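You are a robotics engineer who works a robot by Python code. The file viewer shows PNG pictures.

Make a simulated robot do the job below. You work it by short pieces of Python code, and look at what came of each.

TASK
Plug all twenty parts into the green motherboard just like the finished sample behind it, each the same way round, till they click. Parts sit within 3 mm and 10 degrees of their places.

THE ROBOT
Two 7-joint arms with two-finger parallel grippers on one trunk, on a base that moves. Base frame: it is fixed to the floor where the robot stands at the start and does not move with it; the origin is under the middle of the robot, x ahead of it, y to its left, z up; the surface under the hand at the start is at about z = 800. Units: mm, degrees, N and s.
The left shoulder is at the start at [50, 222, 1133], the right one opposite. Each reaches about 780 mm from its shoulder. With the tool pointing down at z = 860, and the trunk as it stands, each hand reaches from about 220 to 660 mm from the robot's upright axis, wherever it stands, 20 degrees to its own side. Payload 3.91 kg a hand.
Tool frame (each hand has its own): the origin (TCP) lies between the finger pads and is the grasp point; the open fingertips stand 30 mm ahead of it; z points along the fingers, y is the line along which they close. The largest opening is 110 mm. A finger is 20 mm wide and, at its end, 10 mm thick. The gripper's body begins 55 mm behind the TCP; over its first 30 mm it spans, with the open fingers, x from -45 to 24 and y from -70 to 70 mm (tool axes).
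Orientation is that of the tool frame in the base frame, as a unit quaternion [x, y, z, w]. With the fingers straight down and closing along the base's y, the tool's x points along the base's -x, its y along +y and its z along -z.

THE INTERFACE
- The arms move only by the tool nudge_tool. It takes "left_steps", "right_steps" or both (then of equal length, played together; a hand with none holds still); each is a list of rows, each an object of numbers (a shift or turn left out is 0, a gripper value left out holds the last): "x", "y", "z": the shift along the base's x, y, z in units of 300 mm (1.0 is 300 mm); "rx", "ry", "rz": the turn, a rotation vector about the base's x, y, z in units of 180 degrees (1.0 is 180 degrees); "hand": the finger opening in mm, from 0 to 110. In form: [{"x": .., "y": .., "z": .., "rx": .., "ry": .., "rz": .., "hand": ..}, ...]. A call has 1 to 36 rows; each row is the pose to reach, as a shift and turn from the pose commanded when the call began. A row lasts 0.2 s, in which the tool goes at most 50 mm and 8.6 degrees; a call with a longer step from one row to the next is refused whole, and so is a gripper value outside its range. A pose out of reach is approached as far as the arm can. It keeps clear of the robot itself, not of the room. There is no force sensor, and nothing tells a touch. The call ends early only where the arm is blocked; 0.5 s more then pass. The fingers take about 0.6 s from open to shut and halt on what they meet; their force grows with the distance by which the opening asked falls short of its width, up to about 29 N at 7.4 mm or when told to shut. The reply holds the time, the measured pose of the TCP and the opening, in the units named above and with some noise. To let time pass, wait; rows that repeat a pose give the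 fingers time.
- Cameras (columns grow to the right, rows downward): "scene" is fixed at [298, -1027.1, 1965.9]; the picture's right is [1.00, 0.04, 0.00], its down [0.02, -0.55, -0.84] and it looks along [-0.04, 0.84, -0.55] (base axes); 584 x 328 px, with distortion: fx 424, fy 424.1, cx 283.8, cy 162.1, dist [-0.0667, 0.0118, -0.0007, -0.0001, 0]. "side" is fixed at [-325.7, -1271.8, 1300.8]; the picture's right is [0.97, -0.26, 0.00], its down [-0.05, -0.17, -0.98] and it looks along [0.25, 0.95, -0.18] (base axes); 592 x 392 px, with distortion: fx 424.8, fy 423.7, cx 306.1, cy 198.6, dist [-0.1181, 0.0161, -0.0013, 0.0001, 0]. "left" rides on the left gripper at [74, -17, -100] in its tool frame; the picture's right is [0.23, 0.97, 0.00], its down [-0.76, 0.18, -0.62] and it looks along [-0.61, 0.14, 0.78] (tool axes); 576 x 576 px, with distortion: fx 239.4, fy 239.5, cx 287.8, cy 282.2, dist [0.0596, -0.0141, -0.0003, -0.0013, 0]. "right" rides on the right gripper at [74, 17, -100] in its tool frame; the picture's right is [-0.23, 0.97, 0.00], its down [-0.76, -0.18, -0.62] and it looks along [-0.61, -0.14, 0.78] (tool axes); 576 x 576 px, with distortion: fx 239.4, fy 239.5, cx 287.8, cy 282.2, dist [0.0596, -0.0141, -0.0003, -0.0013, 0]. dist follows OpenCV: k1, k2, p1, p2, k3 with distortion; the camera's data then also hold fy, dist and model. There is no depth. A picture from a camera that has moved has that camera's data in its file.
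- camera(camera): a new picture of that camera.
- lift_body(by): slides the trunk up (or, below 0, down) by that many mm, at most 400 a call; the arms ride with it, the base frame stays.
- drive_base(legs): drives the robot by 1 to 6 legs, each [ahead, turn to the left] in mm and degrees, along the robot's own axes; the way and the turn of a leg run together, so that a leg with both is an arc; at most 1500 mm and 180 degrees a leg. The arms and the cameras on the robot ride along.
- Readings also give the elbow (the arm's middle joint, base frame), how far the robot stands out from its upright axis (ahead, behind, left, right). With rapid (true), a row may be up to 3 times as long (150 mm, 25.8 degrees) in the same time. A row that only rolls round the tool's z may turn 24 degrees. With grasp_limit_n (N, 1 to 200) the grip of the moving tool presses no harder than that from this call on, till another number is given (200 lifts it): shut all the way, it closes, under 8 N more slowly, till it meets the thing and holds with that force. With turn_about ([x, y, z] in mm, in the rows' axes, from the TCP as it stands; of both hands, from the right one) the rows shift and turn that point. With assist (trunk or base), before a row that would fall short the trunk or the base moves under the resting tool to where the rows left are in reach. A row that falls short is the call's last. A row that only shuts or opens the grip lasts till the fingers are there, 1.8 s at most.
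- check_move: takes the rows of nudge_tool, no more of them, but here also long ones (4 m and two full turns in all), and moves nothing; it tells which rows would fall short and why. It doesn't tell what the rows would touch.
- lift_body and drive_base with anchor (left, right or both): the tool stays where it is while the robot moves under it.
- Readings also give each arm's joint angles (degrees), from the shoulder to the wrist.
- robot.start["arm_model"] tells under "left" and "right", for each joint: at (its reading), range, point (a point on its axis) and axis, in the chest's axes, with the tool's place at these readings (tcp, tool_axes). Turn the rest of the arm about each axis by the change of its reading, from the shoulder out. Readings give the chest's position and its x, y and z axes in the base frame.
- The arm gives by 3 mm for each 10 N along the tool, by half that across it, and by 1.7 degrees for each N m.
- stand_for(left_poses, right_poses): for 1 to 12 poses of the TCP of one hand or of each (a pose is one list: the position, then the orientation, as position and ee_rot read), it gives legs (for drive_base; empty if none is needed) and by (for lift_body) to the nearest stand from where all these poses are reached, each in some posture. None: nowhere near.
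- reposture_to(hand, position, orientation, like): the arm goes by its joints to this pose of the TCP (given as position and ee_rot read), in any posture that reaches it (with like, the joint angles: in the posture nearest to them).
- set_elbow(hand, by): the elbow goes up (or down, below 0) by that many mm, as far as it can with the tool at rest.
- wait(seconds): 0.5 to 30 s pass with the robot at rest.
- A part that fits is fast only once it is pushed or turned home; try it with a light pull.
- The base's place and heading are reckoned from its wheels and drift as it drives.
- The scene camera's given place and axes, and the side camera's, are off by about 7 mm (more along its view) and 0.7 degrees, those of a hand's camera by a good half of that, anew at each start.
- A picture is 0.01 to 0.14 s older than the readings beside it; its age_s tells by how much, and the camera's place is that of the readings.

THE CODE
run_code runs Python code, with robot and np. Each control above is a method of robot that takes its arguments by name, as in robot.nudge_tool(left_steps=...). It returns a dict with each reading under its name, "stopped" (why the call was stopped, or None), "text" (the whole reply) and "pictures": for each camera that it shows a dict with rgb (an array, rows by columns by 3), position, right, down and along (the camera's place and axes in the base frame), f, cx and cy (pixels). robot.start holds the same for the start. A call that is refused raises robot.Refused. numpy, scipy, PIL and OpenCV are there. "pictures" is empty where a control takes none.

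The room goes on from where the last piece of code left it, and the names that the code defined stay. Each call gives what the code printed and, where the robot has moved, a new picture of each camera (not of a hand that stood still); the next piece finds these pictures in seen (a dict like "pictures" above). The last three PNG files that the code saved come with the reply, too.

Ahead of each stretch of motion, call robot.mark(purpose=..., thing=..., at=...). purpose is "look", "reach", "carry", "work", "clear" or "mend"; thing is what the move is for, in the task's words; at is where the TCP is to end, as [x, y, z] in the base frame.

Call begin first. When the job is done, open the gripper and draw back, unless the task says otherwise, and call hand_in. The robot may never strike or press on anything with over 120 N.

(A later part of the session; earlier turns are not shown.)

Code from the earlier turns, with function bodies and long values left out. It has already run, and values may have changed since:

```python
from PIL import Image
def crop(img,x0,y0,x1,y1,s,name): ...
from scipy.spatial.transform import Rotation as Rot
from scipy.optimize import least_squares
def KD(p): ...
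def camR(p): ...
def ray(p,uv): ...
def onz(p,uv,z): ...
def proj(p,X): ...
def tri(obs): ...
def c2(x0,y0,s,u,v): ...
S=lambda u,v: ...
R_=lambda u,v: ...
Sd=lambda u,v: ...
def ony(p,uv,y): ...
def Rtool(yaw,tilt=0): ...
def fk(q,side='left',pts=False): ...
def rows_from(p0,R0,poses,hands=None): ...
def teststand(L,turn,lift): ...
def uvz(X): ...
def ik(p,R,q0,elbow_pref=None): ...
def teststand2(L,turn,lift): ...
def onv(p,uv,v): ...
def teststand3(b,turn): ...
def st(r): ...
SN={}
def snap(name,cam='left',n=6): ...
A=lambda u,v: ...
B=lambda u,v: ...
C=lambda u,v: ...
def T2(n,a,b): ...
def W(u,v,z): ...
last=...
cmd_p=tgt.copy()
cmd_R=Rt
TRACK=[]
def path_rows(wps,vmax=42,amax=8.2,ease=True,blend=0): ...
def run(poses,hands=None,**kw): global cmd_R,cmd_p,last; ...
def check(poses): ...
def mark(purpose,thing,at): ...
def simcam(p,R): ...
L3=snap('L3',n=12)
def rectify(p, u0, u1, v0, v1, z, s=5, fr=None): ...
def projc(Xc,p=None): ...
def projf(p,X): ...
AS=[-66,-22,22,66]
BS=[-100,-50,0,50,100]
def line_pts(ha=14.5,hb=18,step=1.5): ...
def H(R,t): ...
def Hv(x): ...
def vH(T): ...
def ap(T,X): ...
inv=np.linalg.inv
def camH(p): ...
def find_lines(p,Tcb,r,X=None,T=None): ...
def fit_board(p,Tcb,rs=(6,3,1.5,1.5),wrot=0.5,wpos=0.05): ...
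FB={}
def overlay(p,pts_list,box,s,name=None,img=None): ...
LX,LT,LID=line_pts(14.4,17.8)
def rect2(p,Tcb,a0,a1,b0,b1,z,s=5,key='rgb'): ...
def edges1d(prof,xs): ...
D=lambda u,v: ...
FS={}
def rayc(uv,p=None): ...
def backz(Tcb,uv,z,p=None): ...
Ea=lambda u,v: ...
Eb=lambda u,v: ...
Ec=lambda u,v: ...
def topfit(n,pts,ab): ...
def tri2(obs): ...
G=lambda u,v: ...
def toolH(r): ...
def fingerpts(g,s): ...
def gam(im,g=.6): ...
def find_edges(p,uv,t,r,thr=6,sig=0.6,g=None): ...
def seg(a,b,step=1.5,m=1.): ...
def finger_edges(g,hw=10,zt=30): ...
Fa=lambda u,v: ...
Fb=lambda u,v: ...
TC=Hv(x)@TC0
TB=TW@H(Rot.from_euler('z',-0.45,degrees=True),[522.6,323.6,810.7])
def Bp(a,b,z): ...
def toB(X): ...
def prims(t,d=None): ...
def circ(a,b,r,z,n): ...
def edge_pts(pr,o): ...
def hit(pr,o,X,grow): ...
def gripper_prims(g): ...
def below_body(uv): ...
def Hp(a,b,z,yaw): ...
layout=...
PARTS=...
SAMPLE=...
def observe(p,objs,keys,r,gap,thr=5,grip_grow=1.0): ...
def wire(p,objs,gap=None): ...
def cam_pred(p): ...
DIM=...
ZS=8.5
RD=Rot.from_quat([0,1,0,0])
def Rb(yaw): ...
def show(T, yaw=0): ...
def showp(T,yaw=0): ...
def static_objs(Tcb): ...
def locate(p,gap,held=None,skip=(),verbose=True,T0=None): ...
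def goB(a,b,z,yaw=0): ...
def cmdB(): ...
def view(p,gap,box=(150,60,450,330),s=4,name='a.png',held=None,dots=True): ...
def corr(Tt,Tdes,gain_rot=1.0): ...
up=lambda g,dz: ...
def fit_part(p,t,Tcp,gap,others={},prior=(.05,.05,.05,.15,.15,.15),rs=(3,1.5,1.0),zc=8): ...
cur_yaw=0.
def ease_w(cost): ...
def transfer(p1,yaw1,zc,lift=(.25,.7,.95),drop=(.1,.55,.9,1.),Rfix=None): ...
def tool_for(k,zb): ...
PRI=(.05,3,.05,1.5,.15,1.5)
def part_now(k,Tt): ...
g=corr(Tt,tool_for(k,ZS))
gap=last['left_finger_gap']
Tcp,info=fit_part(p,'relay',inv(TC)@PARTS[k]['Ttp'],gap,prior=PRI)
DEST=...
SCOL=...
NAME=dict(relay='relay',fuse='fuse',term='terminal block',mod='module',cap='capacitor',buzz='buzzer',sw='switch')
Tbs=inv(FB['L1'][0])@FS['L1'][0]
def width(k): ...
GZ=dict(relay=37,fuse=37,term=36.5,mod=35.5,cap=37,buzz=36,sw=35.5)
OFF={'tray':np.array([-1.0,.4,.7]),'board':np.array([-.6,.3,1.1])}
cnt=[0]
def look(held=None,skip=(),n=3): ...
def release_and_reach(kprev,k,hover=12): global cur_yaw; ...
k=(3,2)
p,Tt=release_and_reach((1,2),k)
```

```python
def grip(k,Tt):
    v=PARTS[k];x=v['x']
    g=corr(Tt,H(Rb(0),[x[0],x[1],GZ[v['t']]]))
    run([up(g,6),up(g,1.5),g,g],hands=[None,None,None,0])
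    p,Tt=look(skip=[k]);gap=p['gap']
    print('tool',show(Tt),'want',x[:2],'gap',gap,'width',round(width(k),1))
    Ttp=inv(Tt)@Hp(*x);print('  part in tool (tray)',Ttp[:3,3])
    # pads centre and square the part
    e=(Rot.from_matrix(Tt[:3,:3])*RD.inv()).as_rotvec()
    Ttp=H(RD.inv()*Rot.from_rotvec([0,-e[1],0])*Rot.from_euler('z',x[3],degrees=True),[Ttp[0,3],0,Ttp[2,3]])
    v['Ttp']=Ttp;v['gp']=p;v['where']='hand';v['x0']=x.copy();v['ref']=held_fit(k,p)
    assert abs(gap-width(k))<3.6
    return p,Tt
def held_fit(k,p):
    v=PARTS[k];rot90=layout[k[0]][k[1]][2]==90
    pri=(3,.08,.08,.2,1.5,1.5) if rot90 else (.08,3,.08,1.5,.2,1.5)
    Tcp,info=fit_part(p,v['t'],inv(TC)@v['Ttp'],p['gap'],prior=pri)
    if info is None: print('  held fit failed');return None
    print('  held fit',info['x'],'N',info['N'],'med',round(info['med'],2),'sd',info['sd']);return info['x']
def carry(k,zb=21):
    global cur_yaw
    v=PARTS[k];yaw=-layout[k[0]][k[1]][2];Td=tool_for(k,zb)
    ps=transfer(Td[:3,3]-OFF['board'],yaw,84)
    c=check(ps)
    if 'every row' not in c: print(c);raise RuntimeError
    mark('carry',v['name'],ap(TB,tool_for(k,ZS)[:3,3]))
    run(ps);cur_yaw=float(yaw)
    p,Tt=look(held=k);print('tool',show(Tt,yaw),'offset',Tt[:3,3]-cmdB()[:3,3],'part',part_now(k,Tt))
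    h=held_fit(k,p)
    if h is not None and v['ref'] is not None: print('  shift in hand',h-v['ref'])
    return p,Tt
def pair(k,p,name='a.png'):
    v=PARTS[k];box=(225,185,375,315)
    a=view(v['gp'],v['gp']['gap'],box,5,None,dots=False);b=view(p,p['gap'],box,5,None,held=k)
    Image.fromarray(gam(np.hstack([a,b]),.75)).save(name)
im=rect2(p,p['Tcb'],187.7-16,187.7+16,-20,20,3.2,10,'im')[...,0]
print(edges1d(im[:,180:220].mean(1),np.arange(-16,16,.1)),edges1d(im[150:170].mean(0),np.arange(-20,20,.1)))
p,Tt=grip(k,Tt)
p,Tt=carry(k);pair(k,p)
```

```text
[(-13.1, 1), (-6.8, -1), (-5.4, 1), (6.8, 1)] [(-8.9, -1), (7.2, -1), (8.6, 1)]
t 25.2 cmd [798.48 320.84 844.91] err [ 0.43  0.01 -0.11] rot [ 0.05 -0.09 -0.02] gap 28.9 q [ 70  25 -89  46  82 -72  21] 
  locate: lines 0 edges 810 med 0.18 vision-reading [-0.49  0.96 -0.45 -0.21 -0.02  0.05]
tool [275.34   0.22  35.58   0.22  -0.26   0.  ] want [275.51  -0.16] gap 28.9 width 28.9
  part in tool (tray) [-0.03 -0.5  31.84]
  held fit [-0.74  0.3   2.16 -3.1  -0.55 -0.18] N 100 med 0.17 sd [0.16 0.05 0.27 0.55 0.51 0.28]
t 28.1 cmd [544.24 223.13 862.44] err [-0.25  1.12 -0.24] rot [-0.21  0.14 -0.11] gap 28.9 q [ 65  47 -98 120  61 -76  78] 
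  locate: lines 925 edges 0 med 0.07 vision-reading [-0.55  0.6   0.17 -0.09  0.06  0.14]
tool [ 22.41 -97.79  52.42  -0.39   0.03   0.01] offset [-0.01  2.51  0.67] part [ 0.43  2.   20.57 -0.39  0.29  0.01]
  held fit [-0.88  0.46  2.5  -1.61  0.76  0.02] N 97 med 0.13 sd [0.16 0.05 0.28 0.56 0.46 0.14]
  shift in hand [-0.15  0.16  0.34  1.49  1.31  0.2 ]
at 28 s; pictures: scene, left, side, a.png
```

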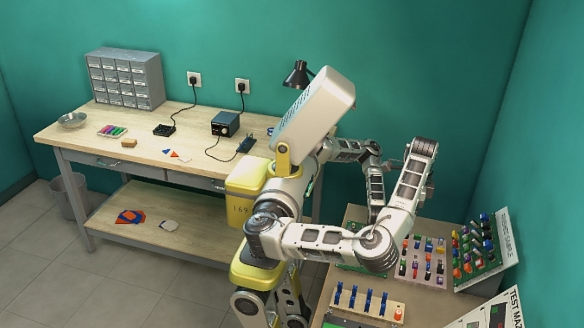

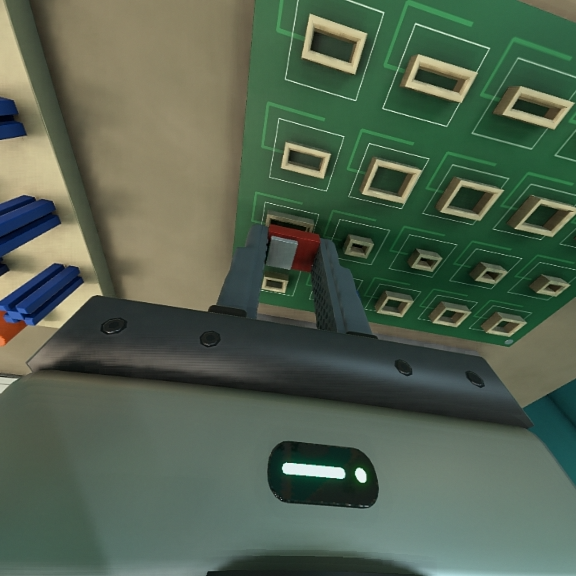

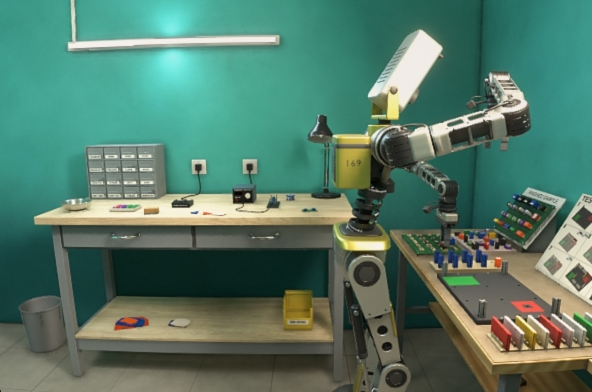

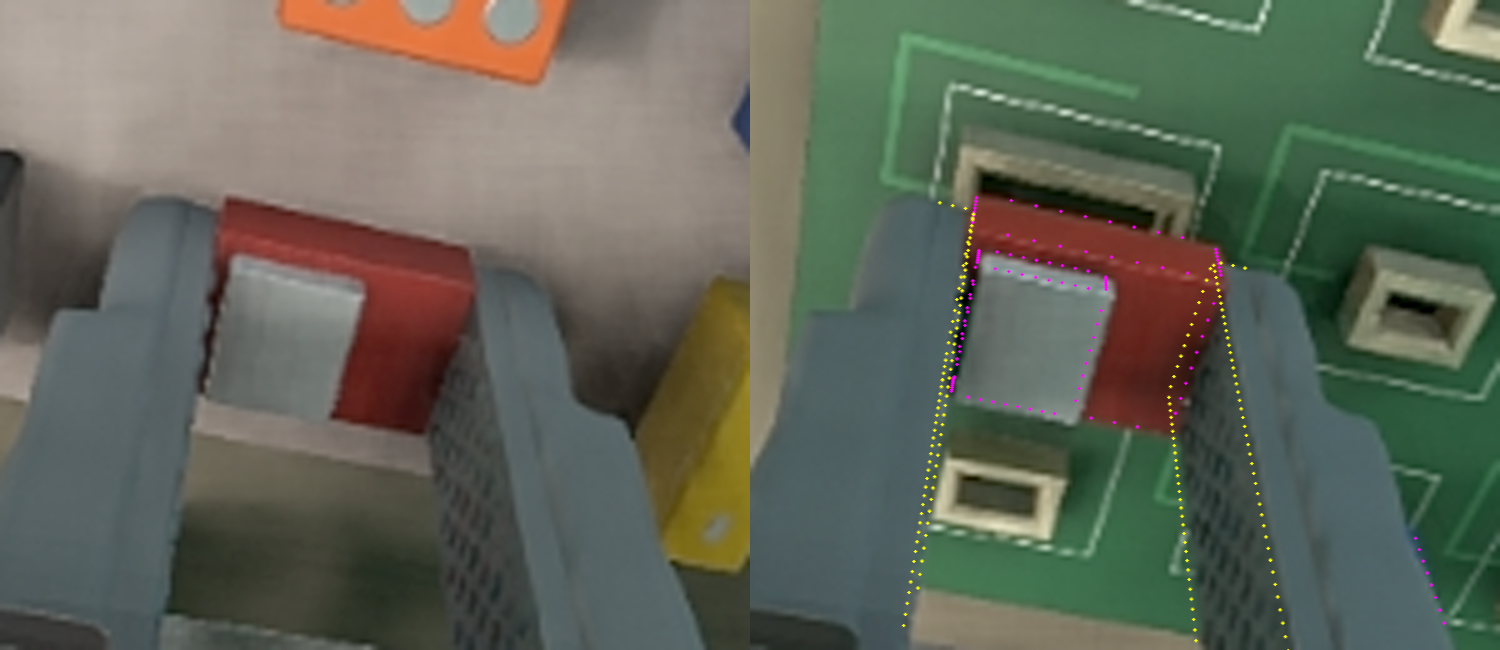

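```python
def align(k,Tt,zb=18):
    g=corr(Tt,tool_for(k,zb));run([g])
    p,Tt=look(held=k);print('offset',Tt[:3,3]-cmdB()[:3,3],'part',part_now(k,Tt));return p,Tt
p,Tt=align(k,Tt)
for t in TRACK: print(t['r']['robot x, y, heading'],t['r']['chest position'],np.round(t['r']['chest axes'][0],4))
```

```text
t 28.7 cmd [543.63 220.92 859.87] err [ 1.93  2.8  -1.37] rot [-0.  -0.  -0.1] gap 28.9 q [  66   46 -100  120   60  -76   79] 
  locate: lines 891 edges 0 med 0.07 vision-reading [-0.03  0.13  0.01 -0.14 -0.07 -0.05]
offset [ 0.12  2.55 -0.31] part [ 0.16  0.2  17.02  0.28 -0.06 -0.02]
[234.0, 4.7, -13.9] [235.1, 9.1, 1222.7] [ 0.97 -0.25  0.  ]
[234.0, 4.7, -13.9] [235.1, 9.0, 1223.2] [ 0.97 -0.25  0.  ]
[234.0, 4.7, -13.9] [236.2, 9.5, 1220.5] [ 0.97 -0.25  0.  ]
[234.0, 4.7, -13.9] [236.1, 9.4, 1220.5] [ 0.97 -0.25  0.  ]
[234.0, 4.7, -13.9] [236.2, 9.4, 1220.5] [ 0.97 -0.25  0.  ]
[234.0, 4.7, -13.9] [235.7, 8.5, 1223.6] [ 0.97 -0.25  0.  ]
[234.0, 4.7, -13.9] [235.4, 8.7, 1223.1] [ 0.97 -0.25  0.  ]
[234.0, 4.7, -13.9] [235.5, 8.7, 1222.9] [ 0.97 -0.25  0.  ]
[234.0, 4.7, -13.9] [234.9, 7.3, 1223.4] [ 0.97 -0.25  0.  ]
[234.1, 4.6, -14.0] [236.4, 7.2, 1222.4] [ 0.97 -0.25 -0.  ]
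[234.1, 4.8, -13.9] [236.2, 7.5, 1222.9] [ 0.97 -0.25  0.  ]
[234.0, 4.7, -13.9] [235.3, 10.2, 1221.6] [ 0.97 -0.25  0.  ]
[234.0, 4.7, -13.9] [235.4, 10.1, 1221.6] [ 0.97 -0.25  0.  ]
[234.0, 4.7, -13.9] [236.0, 8.3, 1224.1] [ 0.97 -0.25 -0.  ]
[234.0, 4.7, -13.9] [236.0, 8.3, 1223.8] [ 0.97 -0.25  0.  ]
at 29 s; pictures: scene, left, side
```

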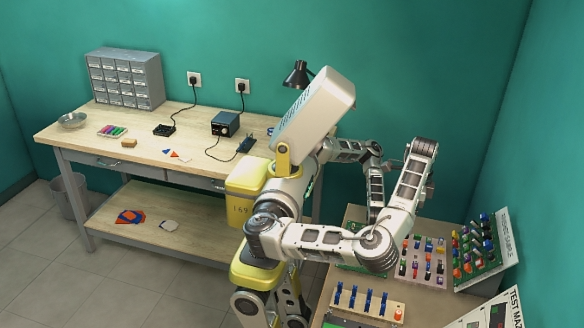

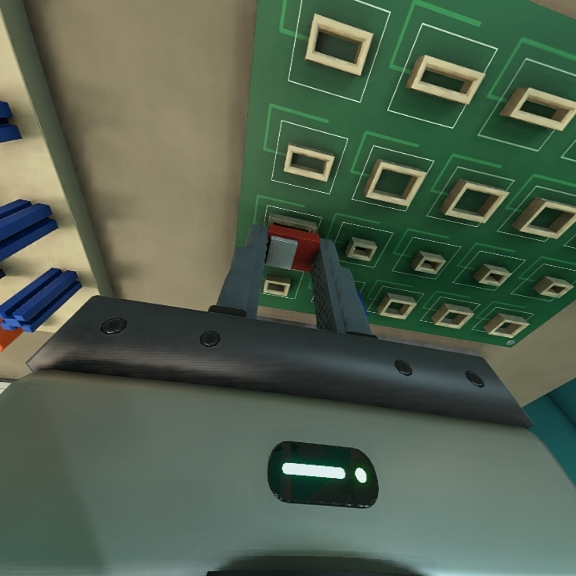

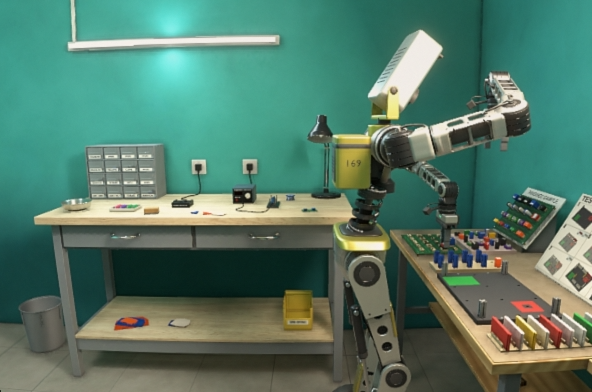

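```python
def press(k,Tt,depth=6.5):
    v=PARTS[k];g=corr(Tt,tool_for(k,ZS));v['g']=g;z0=part_now(k,Tt)[2]-ZS
    mark('work',v['name'],g[0])
    dz=[d for d in(8.5,5,1.5,-2,-5,-depth,-depth) if d<z0-1.5]
    run([up(g,d) for d in dz])
    p,Tt=look(held=k);pn=part_now(k,Tt);print('pressed: part',pn,'give',(Tt[:3,3]-cmdB()[:3,3]))
    h=held_fit(k,p)
    if h is not None and v['ref'] is not None: print('  shift in hand',h-v['ref'])
    v['zp']=pn[2]
    return p,Tt
def pull(k,d=2.2):
    v=PARTS[k];g=v['g'];run([up(g,-1),up(g,d)])
    p,Tt=look(held=k);pn=part_now(k,Tt);print('pulled: part',pn,'rose',round(pn[2]-v['zp'],2),'give',(Tt[:3,3]-cmdB()[:3,3]))
    v['rose']=pn[2]-v['zp'];v['zf']=pn[2]
    return p,Tt
def done(k):
    v=PARTS[k];v['x']=np.array([AS[v['dest'][0]],BS[v['dest'][1]],ZS,0.]);v['where']='board'
p,Tt=press(k,Tt);pair(k,p)
```

```text
t 29.9 cmd [543.5  220.88 844.85] err [-0.63  0.49  5.45] rot [ 0.26 -0.13 -0.  ] gap 28.9 q [  64   45 -100  119   59  -75   79] 
  locate: lines 882 edges 0 med 0.07 vision-reading [-0.25  0.52  0.44 -0.2   0.04 -0.02]
pressed: part [-0.18 -0.64  8.59  0.23 -0.05  0.03] give [-0.09  1.79  6.28]
  held fit [-1.43  0.46  3.66  0.03  0.86  0.14] N 95 med 0.11 sd [0.19 0.04 0.34 0.17 0.49 0.19]
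  shift in hand [-0.69  0.16  1.5   3.13  1.41  0.32]
at 30 s; pictures: scene, left, side, a.png
```

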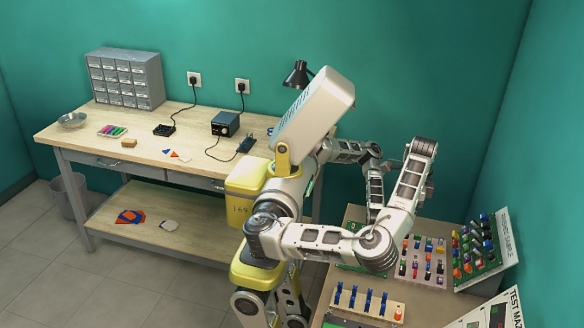

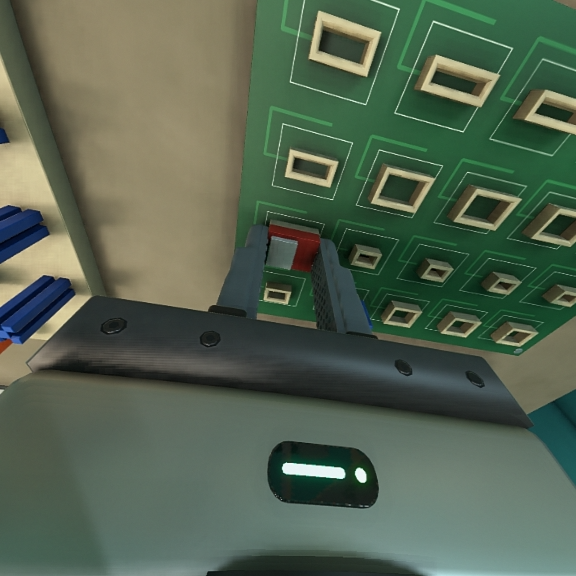

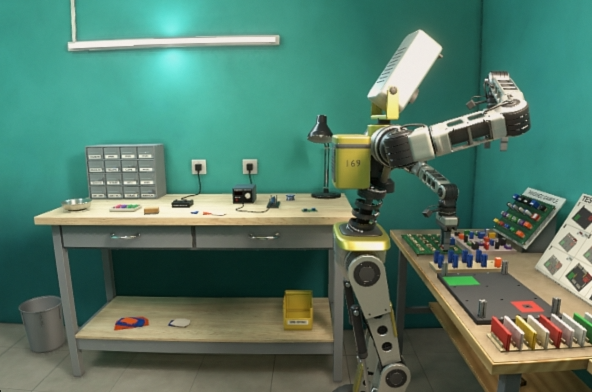

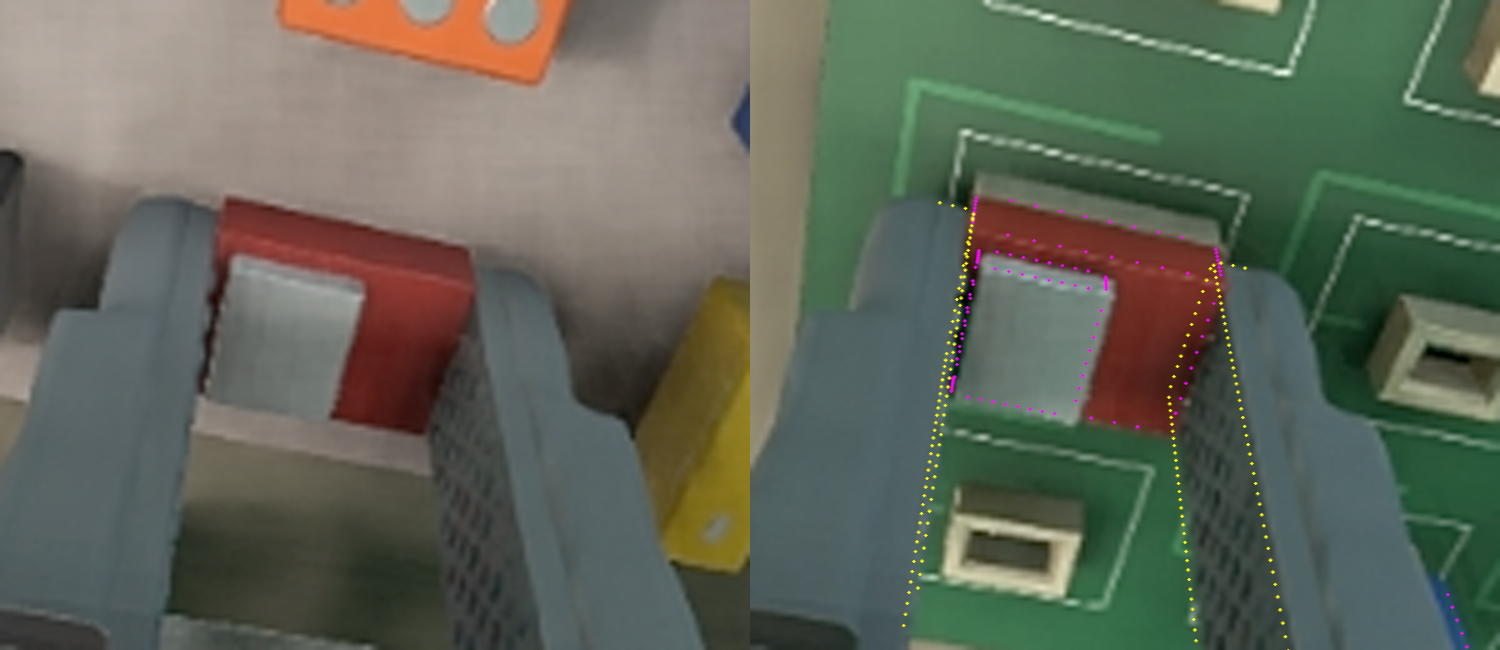

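```python
def held_fit(k,p):
    v=PARTS[k];rot90=layout[k[0]][k[1]][2]==90
    pri=(.3,8,.02,.4,3,3) if rot90 else (8,.3,.02,3,.4,3)
    Tcp,info=fit_part(p,v['t'],inv(TC)@v['Ttp'],p['gap'],prior=pri)
    if info is None: print('  held fit failed');return None
    v['lastN']=info['N'];return info['x']
p,Tt=pull(k)
print(held_fit(k,p),held_fit(k,PARTS[k]['gp']))
assert PARTS[k]['rose']<.5
done(k);kp=k;k=(3,4)
p,Tt=release_and_reach(kp,k)
view(p,p['gap'],box=(200,140,400,320),s=6);
```

```text
t 30.5 cmd [543.5  220.88 853.55] err [-0.63  0.49 -3.25] rot [ 0.38 -0.03 -0.12] gap 28.9 q [  64   45 -100  119   59  -76   79] 
  locate: lines 882 edges 0 med 0.07 vision-reading [-0.31  0.52  0.41 -0.26  0.01 -0.01]
pulled: part [-0.19 -0.63  8.6   0.22  0.05  0.05] rose 0.01 give [-0.05  1.8  -2.41]
[-1.2   0.49  3.21 -0.    0.71  0.07] [-0.02  0.43  0.95 -0.06  0.07  0.01]
t 31.1 cmd [543.5  220.88 853.55] err [ 1.15 -0.8   0.15] rot [-0.2  -0.07 -0.  ] gap 39.1 q [  65   46 -100  119   60  -75   79] 
t 34.4 cmd [799.82 420.62 859.  ] err [ 1.49 -0.41 -1.5 ] rot [0.13 0.1  0.  ] gap 29.7 q [ 71  30 -88  35  87 -72   4] 
  locate: lines 0 edges 529 med 0.15 vision-reading [-1.37 -0.07  0.94 -0.12 -0.01  0.05]
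tool [276.73 100.36  48.57   0.01   0.15   0.14] want [275.45  99.6 ] offset [0.28 1.16 0.27]
at 34 s; pictures: scene, left, side, a.png
```

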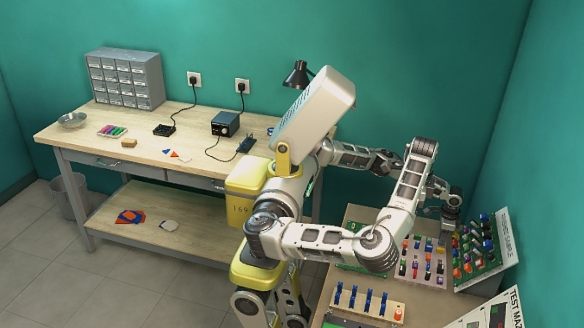

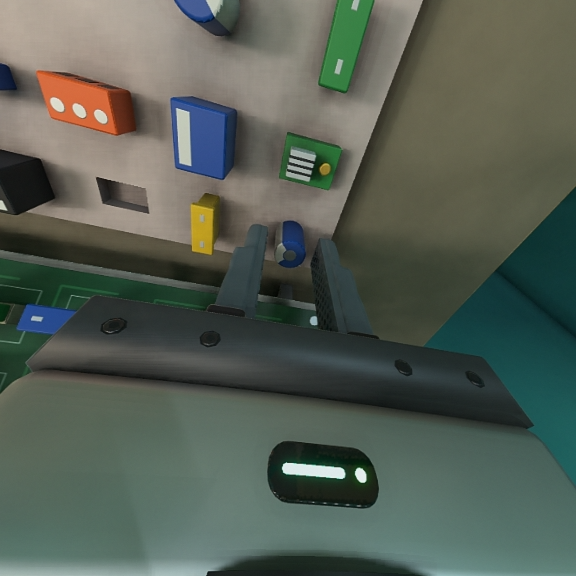

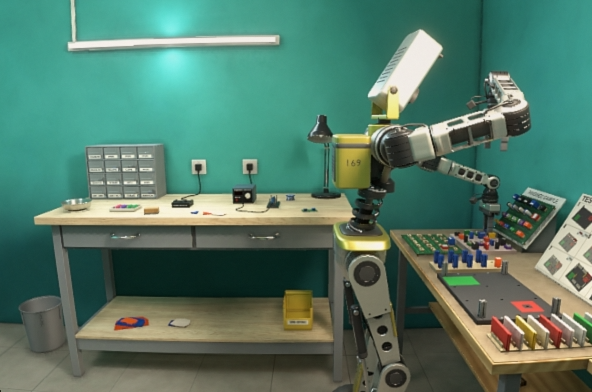

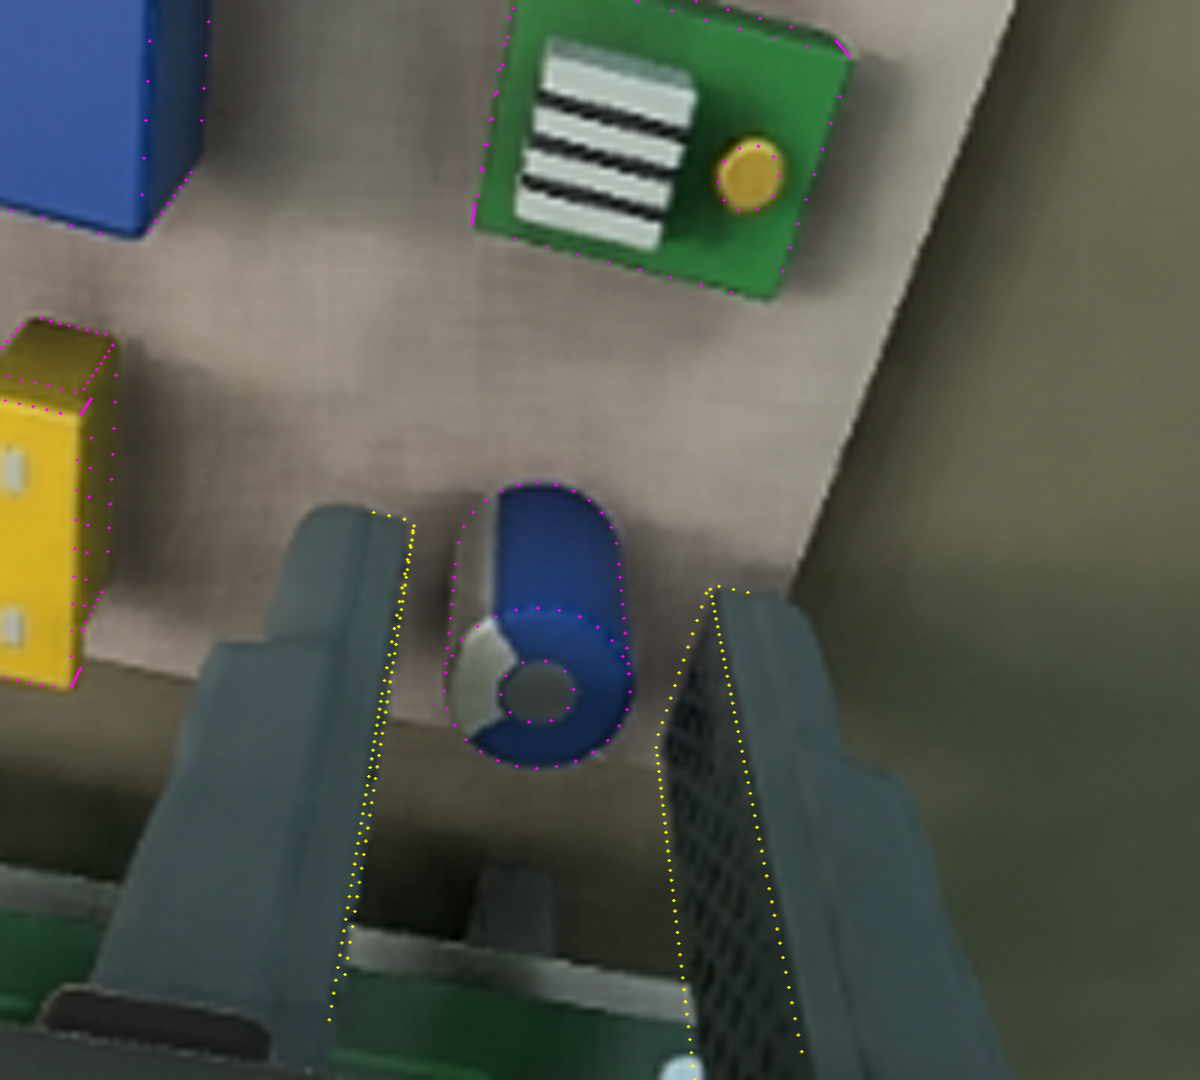

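```python
def rob(r,c): return np.sign(r)*c*np.sqrt(np.log1p((r/c)**2))
def fit_part(p,t,Tcp,gap,others={},prior=(.05,.05,.05,.15,.15,.15),rs=(3,1.5,1.0),zc=8):
    x=np.zeros(6);prior=np.array(prior);Z=H(np.eye(3),[0,0,zc])
    Tx=lambda x:Tcp@Z@Hv(x)@inv(Z)
    for r in rs:
        objs=dict(others);objs['me']=(t,Tx(x))
        ob=observe(p,objs,['me'],r,gap,thr=3.5,grip_grow=.3)
        if 'me' not in ob: return Tcp,None
        idx,m,n,w,X=ob['me']
        s=least_squares(lambda x:np.r_[rob(((projc(ap(Tx(x),X))-m)*n).sum(1)*w,max(.3,r/4)),x*prior],x);x=s.x
    cov=np.linalg.inv(s.jac.T@s.jac)*.25**2
    return Tx(x),dict(x=x,N=len(idx),med=np.median(np.abs(s.fun[:-6])),sd=np.sqrt(np.diag(cov)))
HOLE=dict(relay=(6.8,8.75),sw=(7.75,12.75),cap=(3.15,5.75),mod=(6.6,10.85),term=(3.55,9.85),fuse=(2.55,11.75),buzz=(3.6,7.0))
for t_,(ha,hb) in HOLE.items(): DIM['hole_'+t_]=dict(ha=ha,hb=hb)
_prims=prims
def prims(t,d=None):
    if t.startswith('hole_'): d=DIM[t];return [('rect',0,0,d['ha'],d['hb'],-.5)]
    return _prims(t,d)
PARTS[(1,2)]['x0']=np.array([187.71,-.12,3.74,0])
def locate(p,gap,held=None,skip=(),verbose=True,T0=None):
    T0=cam_pred(p) if T0 is None else T0
    Tt0=inv(T0)@inv(TC);x=np.zeros(6)
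    def Tx(x):
        Tt=Tt0.copy();Tt[:3,:3]=Rot.from_rotvec(np.radians(x[3:])).as_matrix()@Tt0[:3,:3];Tt[:3,3]+=x[:3];return inv(Tt@TC)
    B_={k:(v['t'],Hp(*v['x'])) for k,v in PARTS.items() if v['where']!='hand'}
    B_.update({('h',k):('hole_'+v['t'],Hp(*v['x0'])) for k,v in PARTS.items() if v['where']!='tray' and v['t']!='buzz'})
    for r in(4,2.5,1.2,1.0):
        Tcb=Tx(x);objs={k:(t,Tcb@T_) for k,(t,T_) in B_.items()}
        use=[k for k in objs if k not in skip and (k[0]=='h' or PARTS[k]['where']=='tray') and np.linalg.norm(objs[k][1][:3,3])<240]
        if held is not None: objs['held']=(PARTS[held]['t'],inv(TC)@PARTS[held]['Ttp'])
        ob=observe(p,objs,use,r,gap)
        idx,m,n=find_lines(p,Tcb,r)
        if len(idx):
            Xc=ap(Tcb,LX[idx]);ok=~hit(gripper_prims(gap),TC[:3,3],ap(TC,Xc),1.)&~below_body(m)
            for k,(t,Tp) in objs.items():
                if k=='held' or (k[0]!='h' and PARTS[k]['where']=='board'): Ti=inv(Tp);ok&=~hit(prims(t),Ti[:3,3],ap(Ti,Xc),1.)
            idx,m,n=idx[ok],m[ok],n[ok]
        X=[LX[idx]];M=[m];N=[n];Wt=[np.ones(len(idx))]
        for k,(i_,m_,n_,w_,X_) in ob.items(): X.append(ap(B_[k][1],X_));M.append(m_);N.append(n_);Wt.append(w_*.7)
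        X,M,N,Wt=np.vstack(X),np.vstack(M),np.vstack(N),np.concatenate(Wt)
        s=least_squares(lambda x:np.r_[rob(((projc(ap(Tx(x),X))-M)*N).sum(1)*Wt,max(.3,r/4)),x[:3]*.15,(x[3:]-[-.15,0,.05])*3],x);x=s.x
    sd=np.sqrt(np.diag(np.linalg.inv(s.jac.T@s.jac)))*.3
    if verbose: print('  locate: lines',len(idx),'edges',len(X)-len(idx),'med',np.median(np.abs(s.fun)).round(2),'vision-reading',x.round(2),'sd',sd[:3].max().round(2))
    p['Tcb']=Tx(x);p['Tbt']=inv(Tx(x))@inv(TC);p['used']=X
    return p['Tbt']
for nme in ('s4','s5','s6'):
    q=SN[nme];print(nme,held_fit((3,2),q))
print(held_fit((3,2),PARTS[(3,2)]['gp']))
Tt=locate(p,p['gap']);print(show(Tt))
p,Tt=grip(k,Tt)
p,Tt=carry(k);pair(k,p)
```

```text
s4 [-0.02  0.62  1.19 -0.02  0.29 -0.01]
s5 [-0.02  0.63  1.08 -0.02  0.52 -0.02]
s6 [-0.02  0.63  1.07 -0.02  0.39 -0.01]
[-0.01  0.43  0.94 -0.04  0.07  0.01]
  locate: lines 0 edges 546 med 0.14 vision-reading [-1.36 -0.07  0.93 -0.12 -0.    0.05] sd 0.08
[276.73 100.36  48.55   0.     0.16   0.13]
t 35.7 cmd [798.53 419.87 847.45] err [1.56 0.65 1.15] rot [0.06 0.27 0.14] gap 16.7 q [ 70  30 -88  34  87 -71   4] 
  locate: lines 0 edges 458 med 0.15 vision-reading [-0.1   0.46 -0.77 -0.12 -0.05  0.1 ] sd 0.09
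tool [274.97  98.89  38.71  -0.01   0.06   0.1 ] want [275.45  99.6 ] gap 16.7 width 17.6
  part in tool (tray) [-0.51  0.71 34.97]
t 38.6 cmd [545.11 373.12 865.57] err [0.42 0.88 1.23] rot [0.01 0.11 0.  ] gap 16.7 q [ 64  73 -96 120  66 -68  51] 
  locate: lines 965 edges 0 med 0.08 vision-reading [-0.77  0.58 -0.28 -0.09 -0.    0.03] sd 0.03
tool [21.61 50.94 56.48 -0.09  0.11  0.05] offset [-0.52  1.24  1.6 ] part [ 0.06  0.88 21.5  -0.09  0.05  0.05]
  shift in hand [ 0.    0.04 -0.04  0.01  0.15 -0.  ]
at 39 s; pictures: scene, left, side, a.png
```

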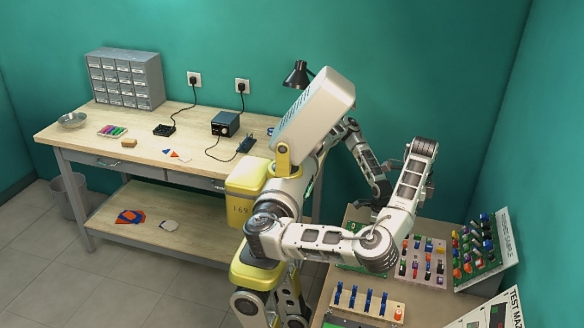

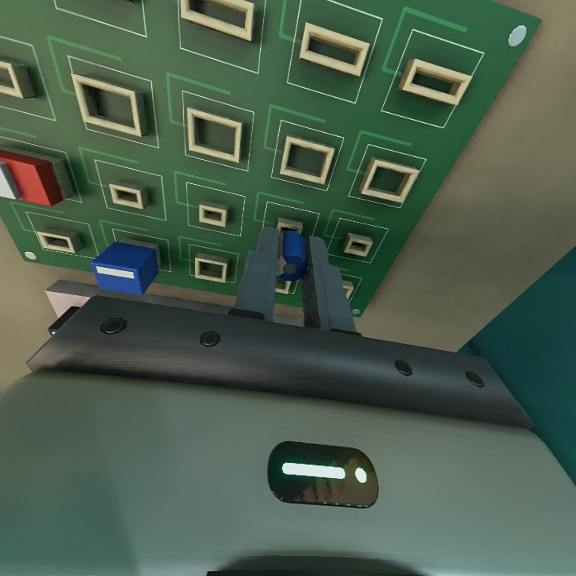

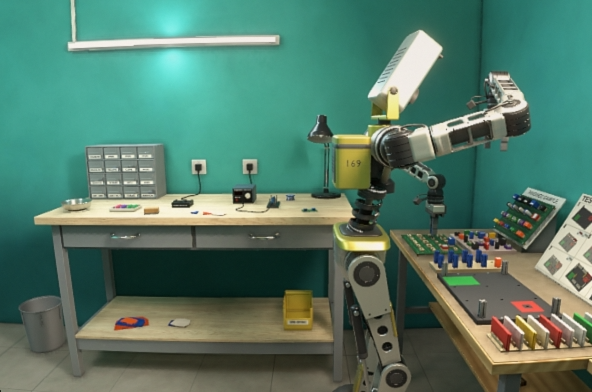

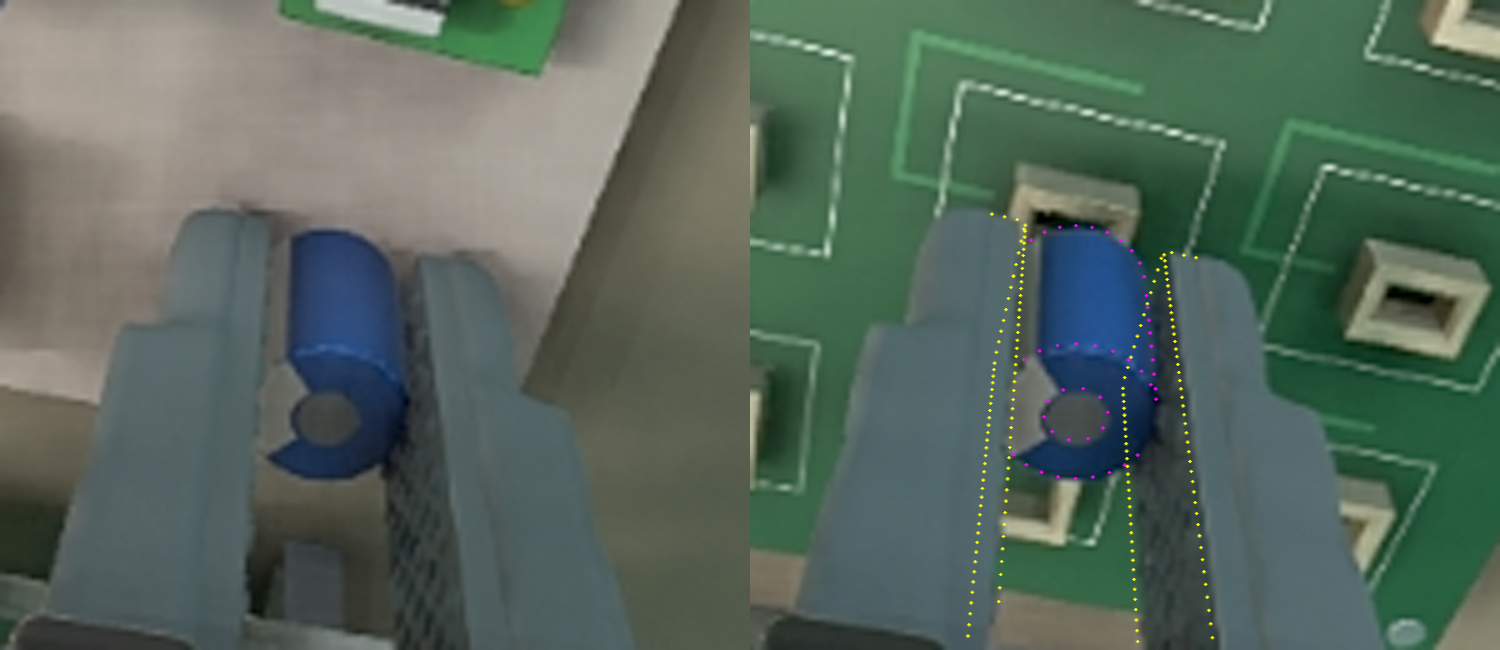

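```python
print(PARTS[k]['ref'])
PARTS[k]['Ttp'][1,3]=0.35;PARTS[k]['ref']=held_fit(k,PARTS[k]['gp']);print(PARTS[k]['ref'])
p,Tt=align(k,Tt)
```

```text
[ 0.01  0.1   0.62 -0.01  0.28  0.  ]
[ 0.01 -0.25  0.61 -0.01  0.28  0.  ]
t 39.3 cmd [545.02 371.84 862.07] err [-1.03  0.94  0.43] rot [-0.06  0.18  0.06] gap 16.7 q [  68   73 -101  120   67  -66   52] 
  locate: lines 976 edges 0 med 0.08 vision-reading [-2.07 -0.71  0.23 -0.1   0.07  0.04] sd 0.03
offset [-1.05  1.14  2.21] part [-0.56 -0.15 18.61 -0.08  0.04  0.02]
at 39 s; pictures: scene, side
```

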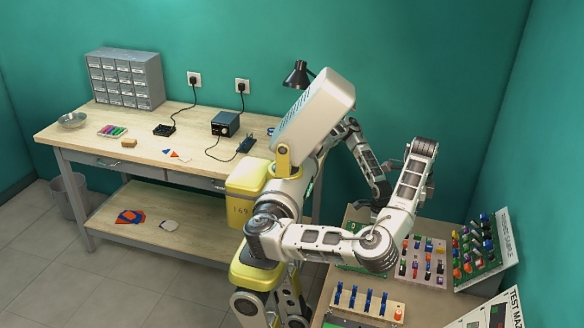

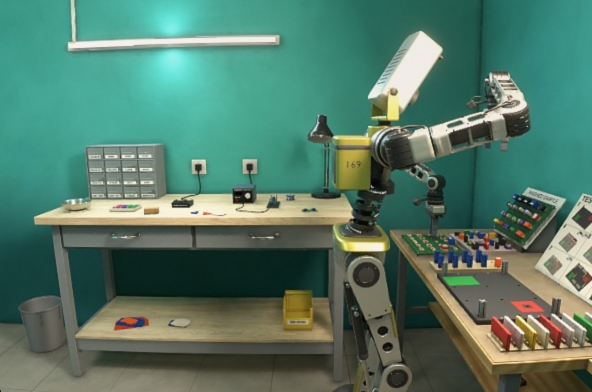

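```python
PARTS[k]['Ttp'][1,3]=0.15;PARTS[k]['ref']=held_fit(k,PARTS[k]['gp'])
p,Tt=press(k,Tt);pair(k,p)
if PARTS[k]['zp']<9.2: p,Tt=pull(k)
```

```text
t 40.8 cmd [545.56 372.13 845.46] err [-0.22 -0.56  7.64] rot [0.31 0.07 0.09] gap 16.7 q [  66   71 -101  118   65  -66   53] 
  locate: lines 937 edges 0 med 0.08 vision-reading [-1.62  0.96 -0.34 -0.17  0.16  0.11] sd 0.02
pressed: part [-0.33 -0.36  8.24  0.32 -0.06  0.08] give [-1.41  0.58  8.45]
  shift in hand [-0.    0.09 -0.21 -0.    0.46 -0.  ]
t 41.6 cmd [545.56 372.13 854.16] err [-0.15 -0.43 -0.96] rot [0.23 0.31 0.08] gap 16.7 q [  66   72 -101  119   66  -66   53] 
  locate: lines 935 edges 0 med 0.08 vision-reading [-0.22 -0.13 -0.31 -0.14 -0.11  0.05] sd 0.02
pulled: part [-0.33 -0.36  8.33  0.1   0.11  0.06] rose 0.09 give [-1.31  0.72 -0.16]
at 42 s; pictures: scene, left, side, a.png
```

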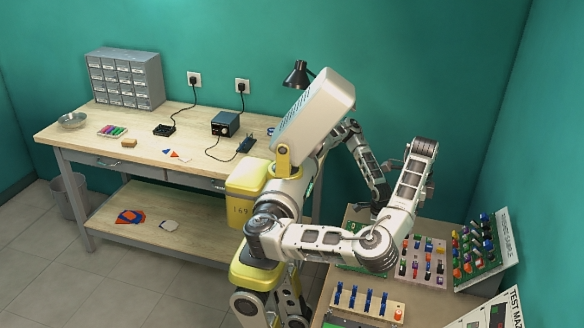

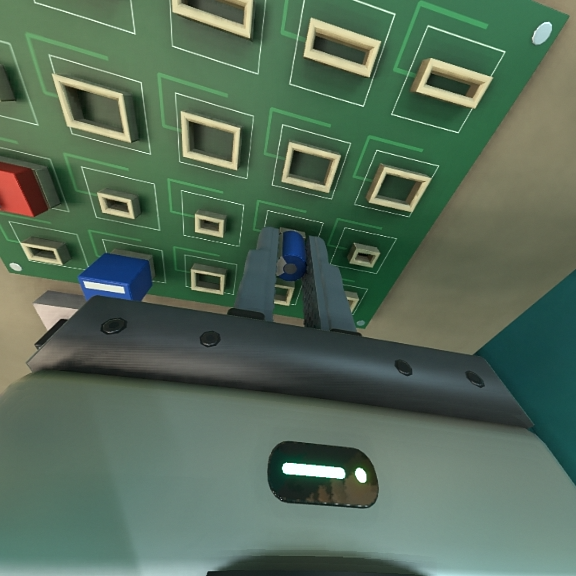

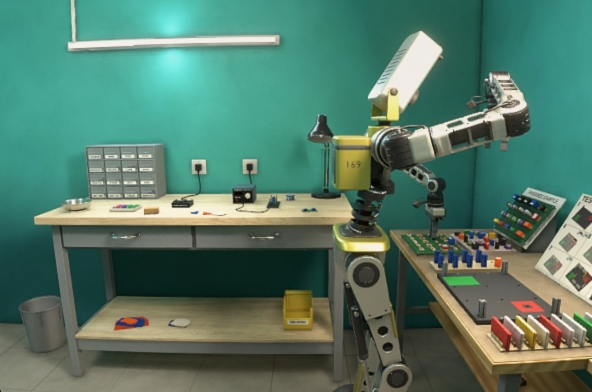

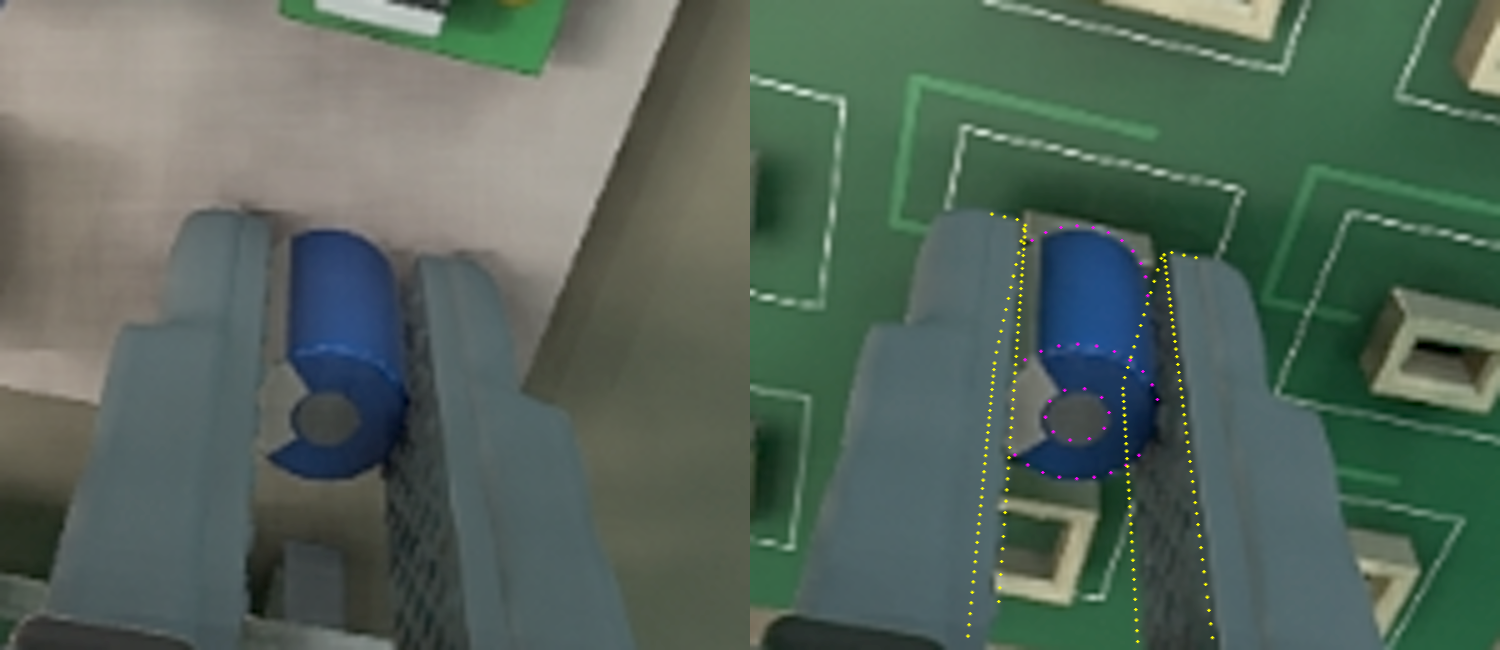

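```python
def grip(k,Tt):
    v=PARTS[k];x=v['x']
    g=corr(Tt,H(Rb(0),[x[0],x[1],GZ[v['t']]]))
    run([up(g,6),up(g,1.5),g,g],hands=[None,None,None,0])
    p,Tt=look(skip=[k]);gap=p['gap']
    Ttp=inv(Tt)@Hp(*x);print('tool',show(Tt),'want',x[:2],'gap',gap,'width',round(width(k),1),'part in tool',Ttp[:3,3])
    e=(Rot.from_matrix(Tt[:3,:3])*RD.inv()).as_rotvec()
    Ttp=H(RD.inv()*Rot.from_rotvec([0,-e[1],0])*Rot.from_euler('z',x[3],degrees=True),[Ttp[0,3],0.25,Ttp[2,3]])
    v['Ttp']=Ttp;v['gp']=p;v['where']='hand';v['x0']=x.copy();v['ref']=held_fit(k,p);print('  held fit',v['ref'],v.get('lastN'))
    assert abs(gap-width(k))<3.6
    return p,Tt
OFF={'tray':np.array([-.5,.5,1.]),'board':np.array([-.6,1.,1.1])}
done(k);kp=k;k=(3,3)
p,Tt=release_and_reach(kp,k)
view(p,p['gap'],box=(200,140,400,320),s=5,name='b.png');
assert np.abs(Tt[:2,3]-PARTS[k]['x'][:2]).max()<3
p,Tt=grip(k,Tt)
p,Tt=carry(k);pair(k,p)
```

```text
t 42.3 cmd [545.56 372.13 854.16] err [ 2.93 -0.77  1.44] rot [ 0.05 -0.13 -0.04] gap 27.6 q [  66   72 -100  119   66  -66   53] 
t 45.1 cmd [798.96 370.65 858.7 ] err [ 0.07 -1.12 -1.1 ] rot [ 0.44 -0.17  0.  ] gap 23.4 q [ 71  29 -88  44  83 -73  14] 
  locate: lines 0 edges 768 med 0.16 vision-reading [-1.49  0.57  0.59 -0.19 -0.11  0.06] sd 0.05
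tool [275.92  49.34  48.73   0.1   -0.15   0.05] want [275.48  49.72] offset [-0.06  0.12  0.73]
t 46.4 cmd [798.52 371.04 846.97] err [ 0.75 -1.24  0.73] rot [0.09 0.05 0.05] gap 10.8 q [ 70  28 -87  41  84 -72  13] 
  locate: lines 0 edges 641 med 0.16 vision-reading [-0.65  1.02 -0.74 -0.28 -0.07  0.14] sd 0.05
tool [275.41  49.74  37.55  -0.28   0.17   0.11] want [275.48  49.72] gap 10.8 width 11.2 part in tool [-0.17  0.15 33.81]
  held fit [-0.39 -0.01  0.05 -0.46  0.02  0.01] 57
t 50.4 cmd [457.73 423.18 864.41] err [-0.85 -0.32 -1.81] rot [0.   0.   0.25] gap 10.8 q [  59   91 -102  130   60  -58  -43] 
  locate: lines 347 edges 0 med 0.06 vision-reading [ 0.57  1.47 -1.22  0.03  0.05  0.14] sd 0.15
tool [-65.8  100.55  53.34  -0.09   0.     0.24] offset [-0.15  1.48 -0.36] part [ 0.44  0.33 19.54 -0.26  0.    0.24]
  shift in hand [ 0.1   0.01  0.15  1.17 -0.01 -0.01]
at 50 s; pictures: scene, left, side, b.png, a.png
```

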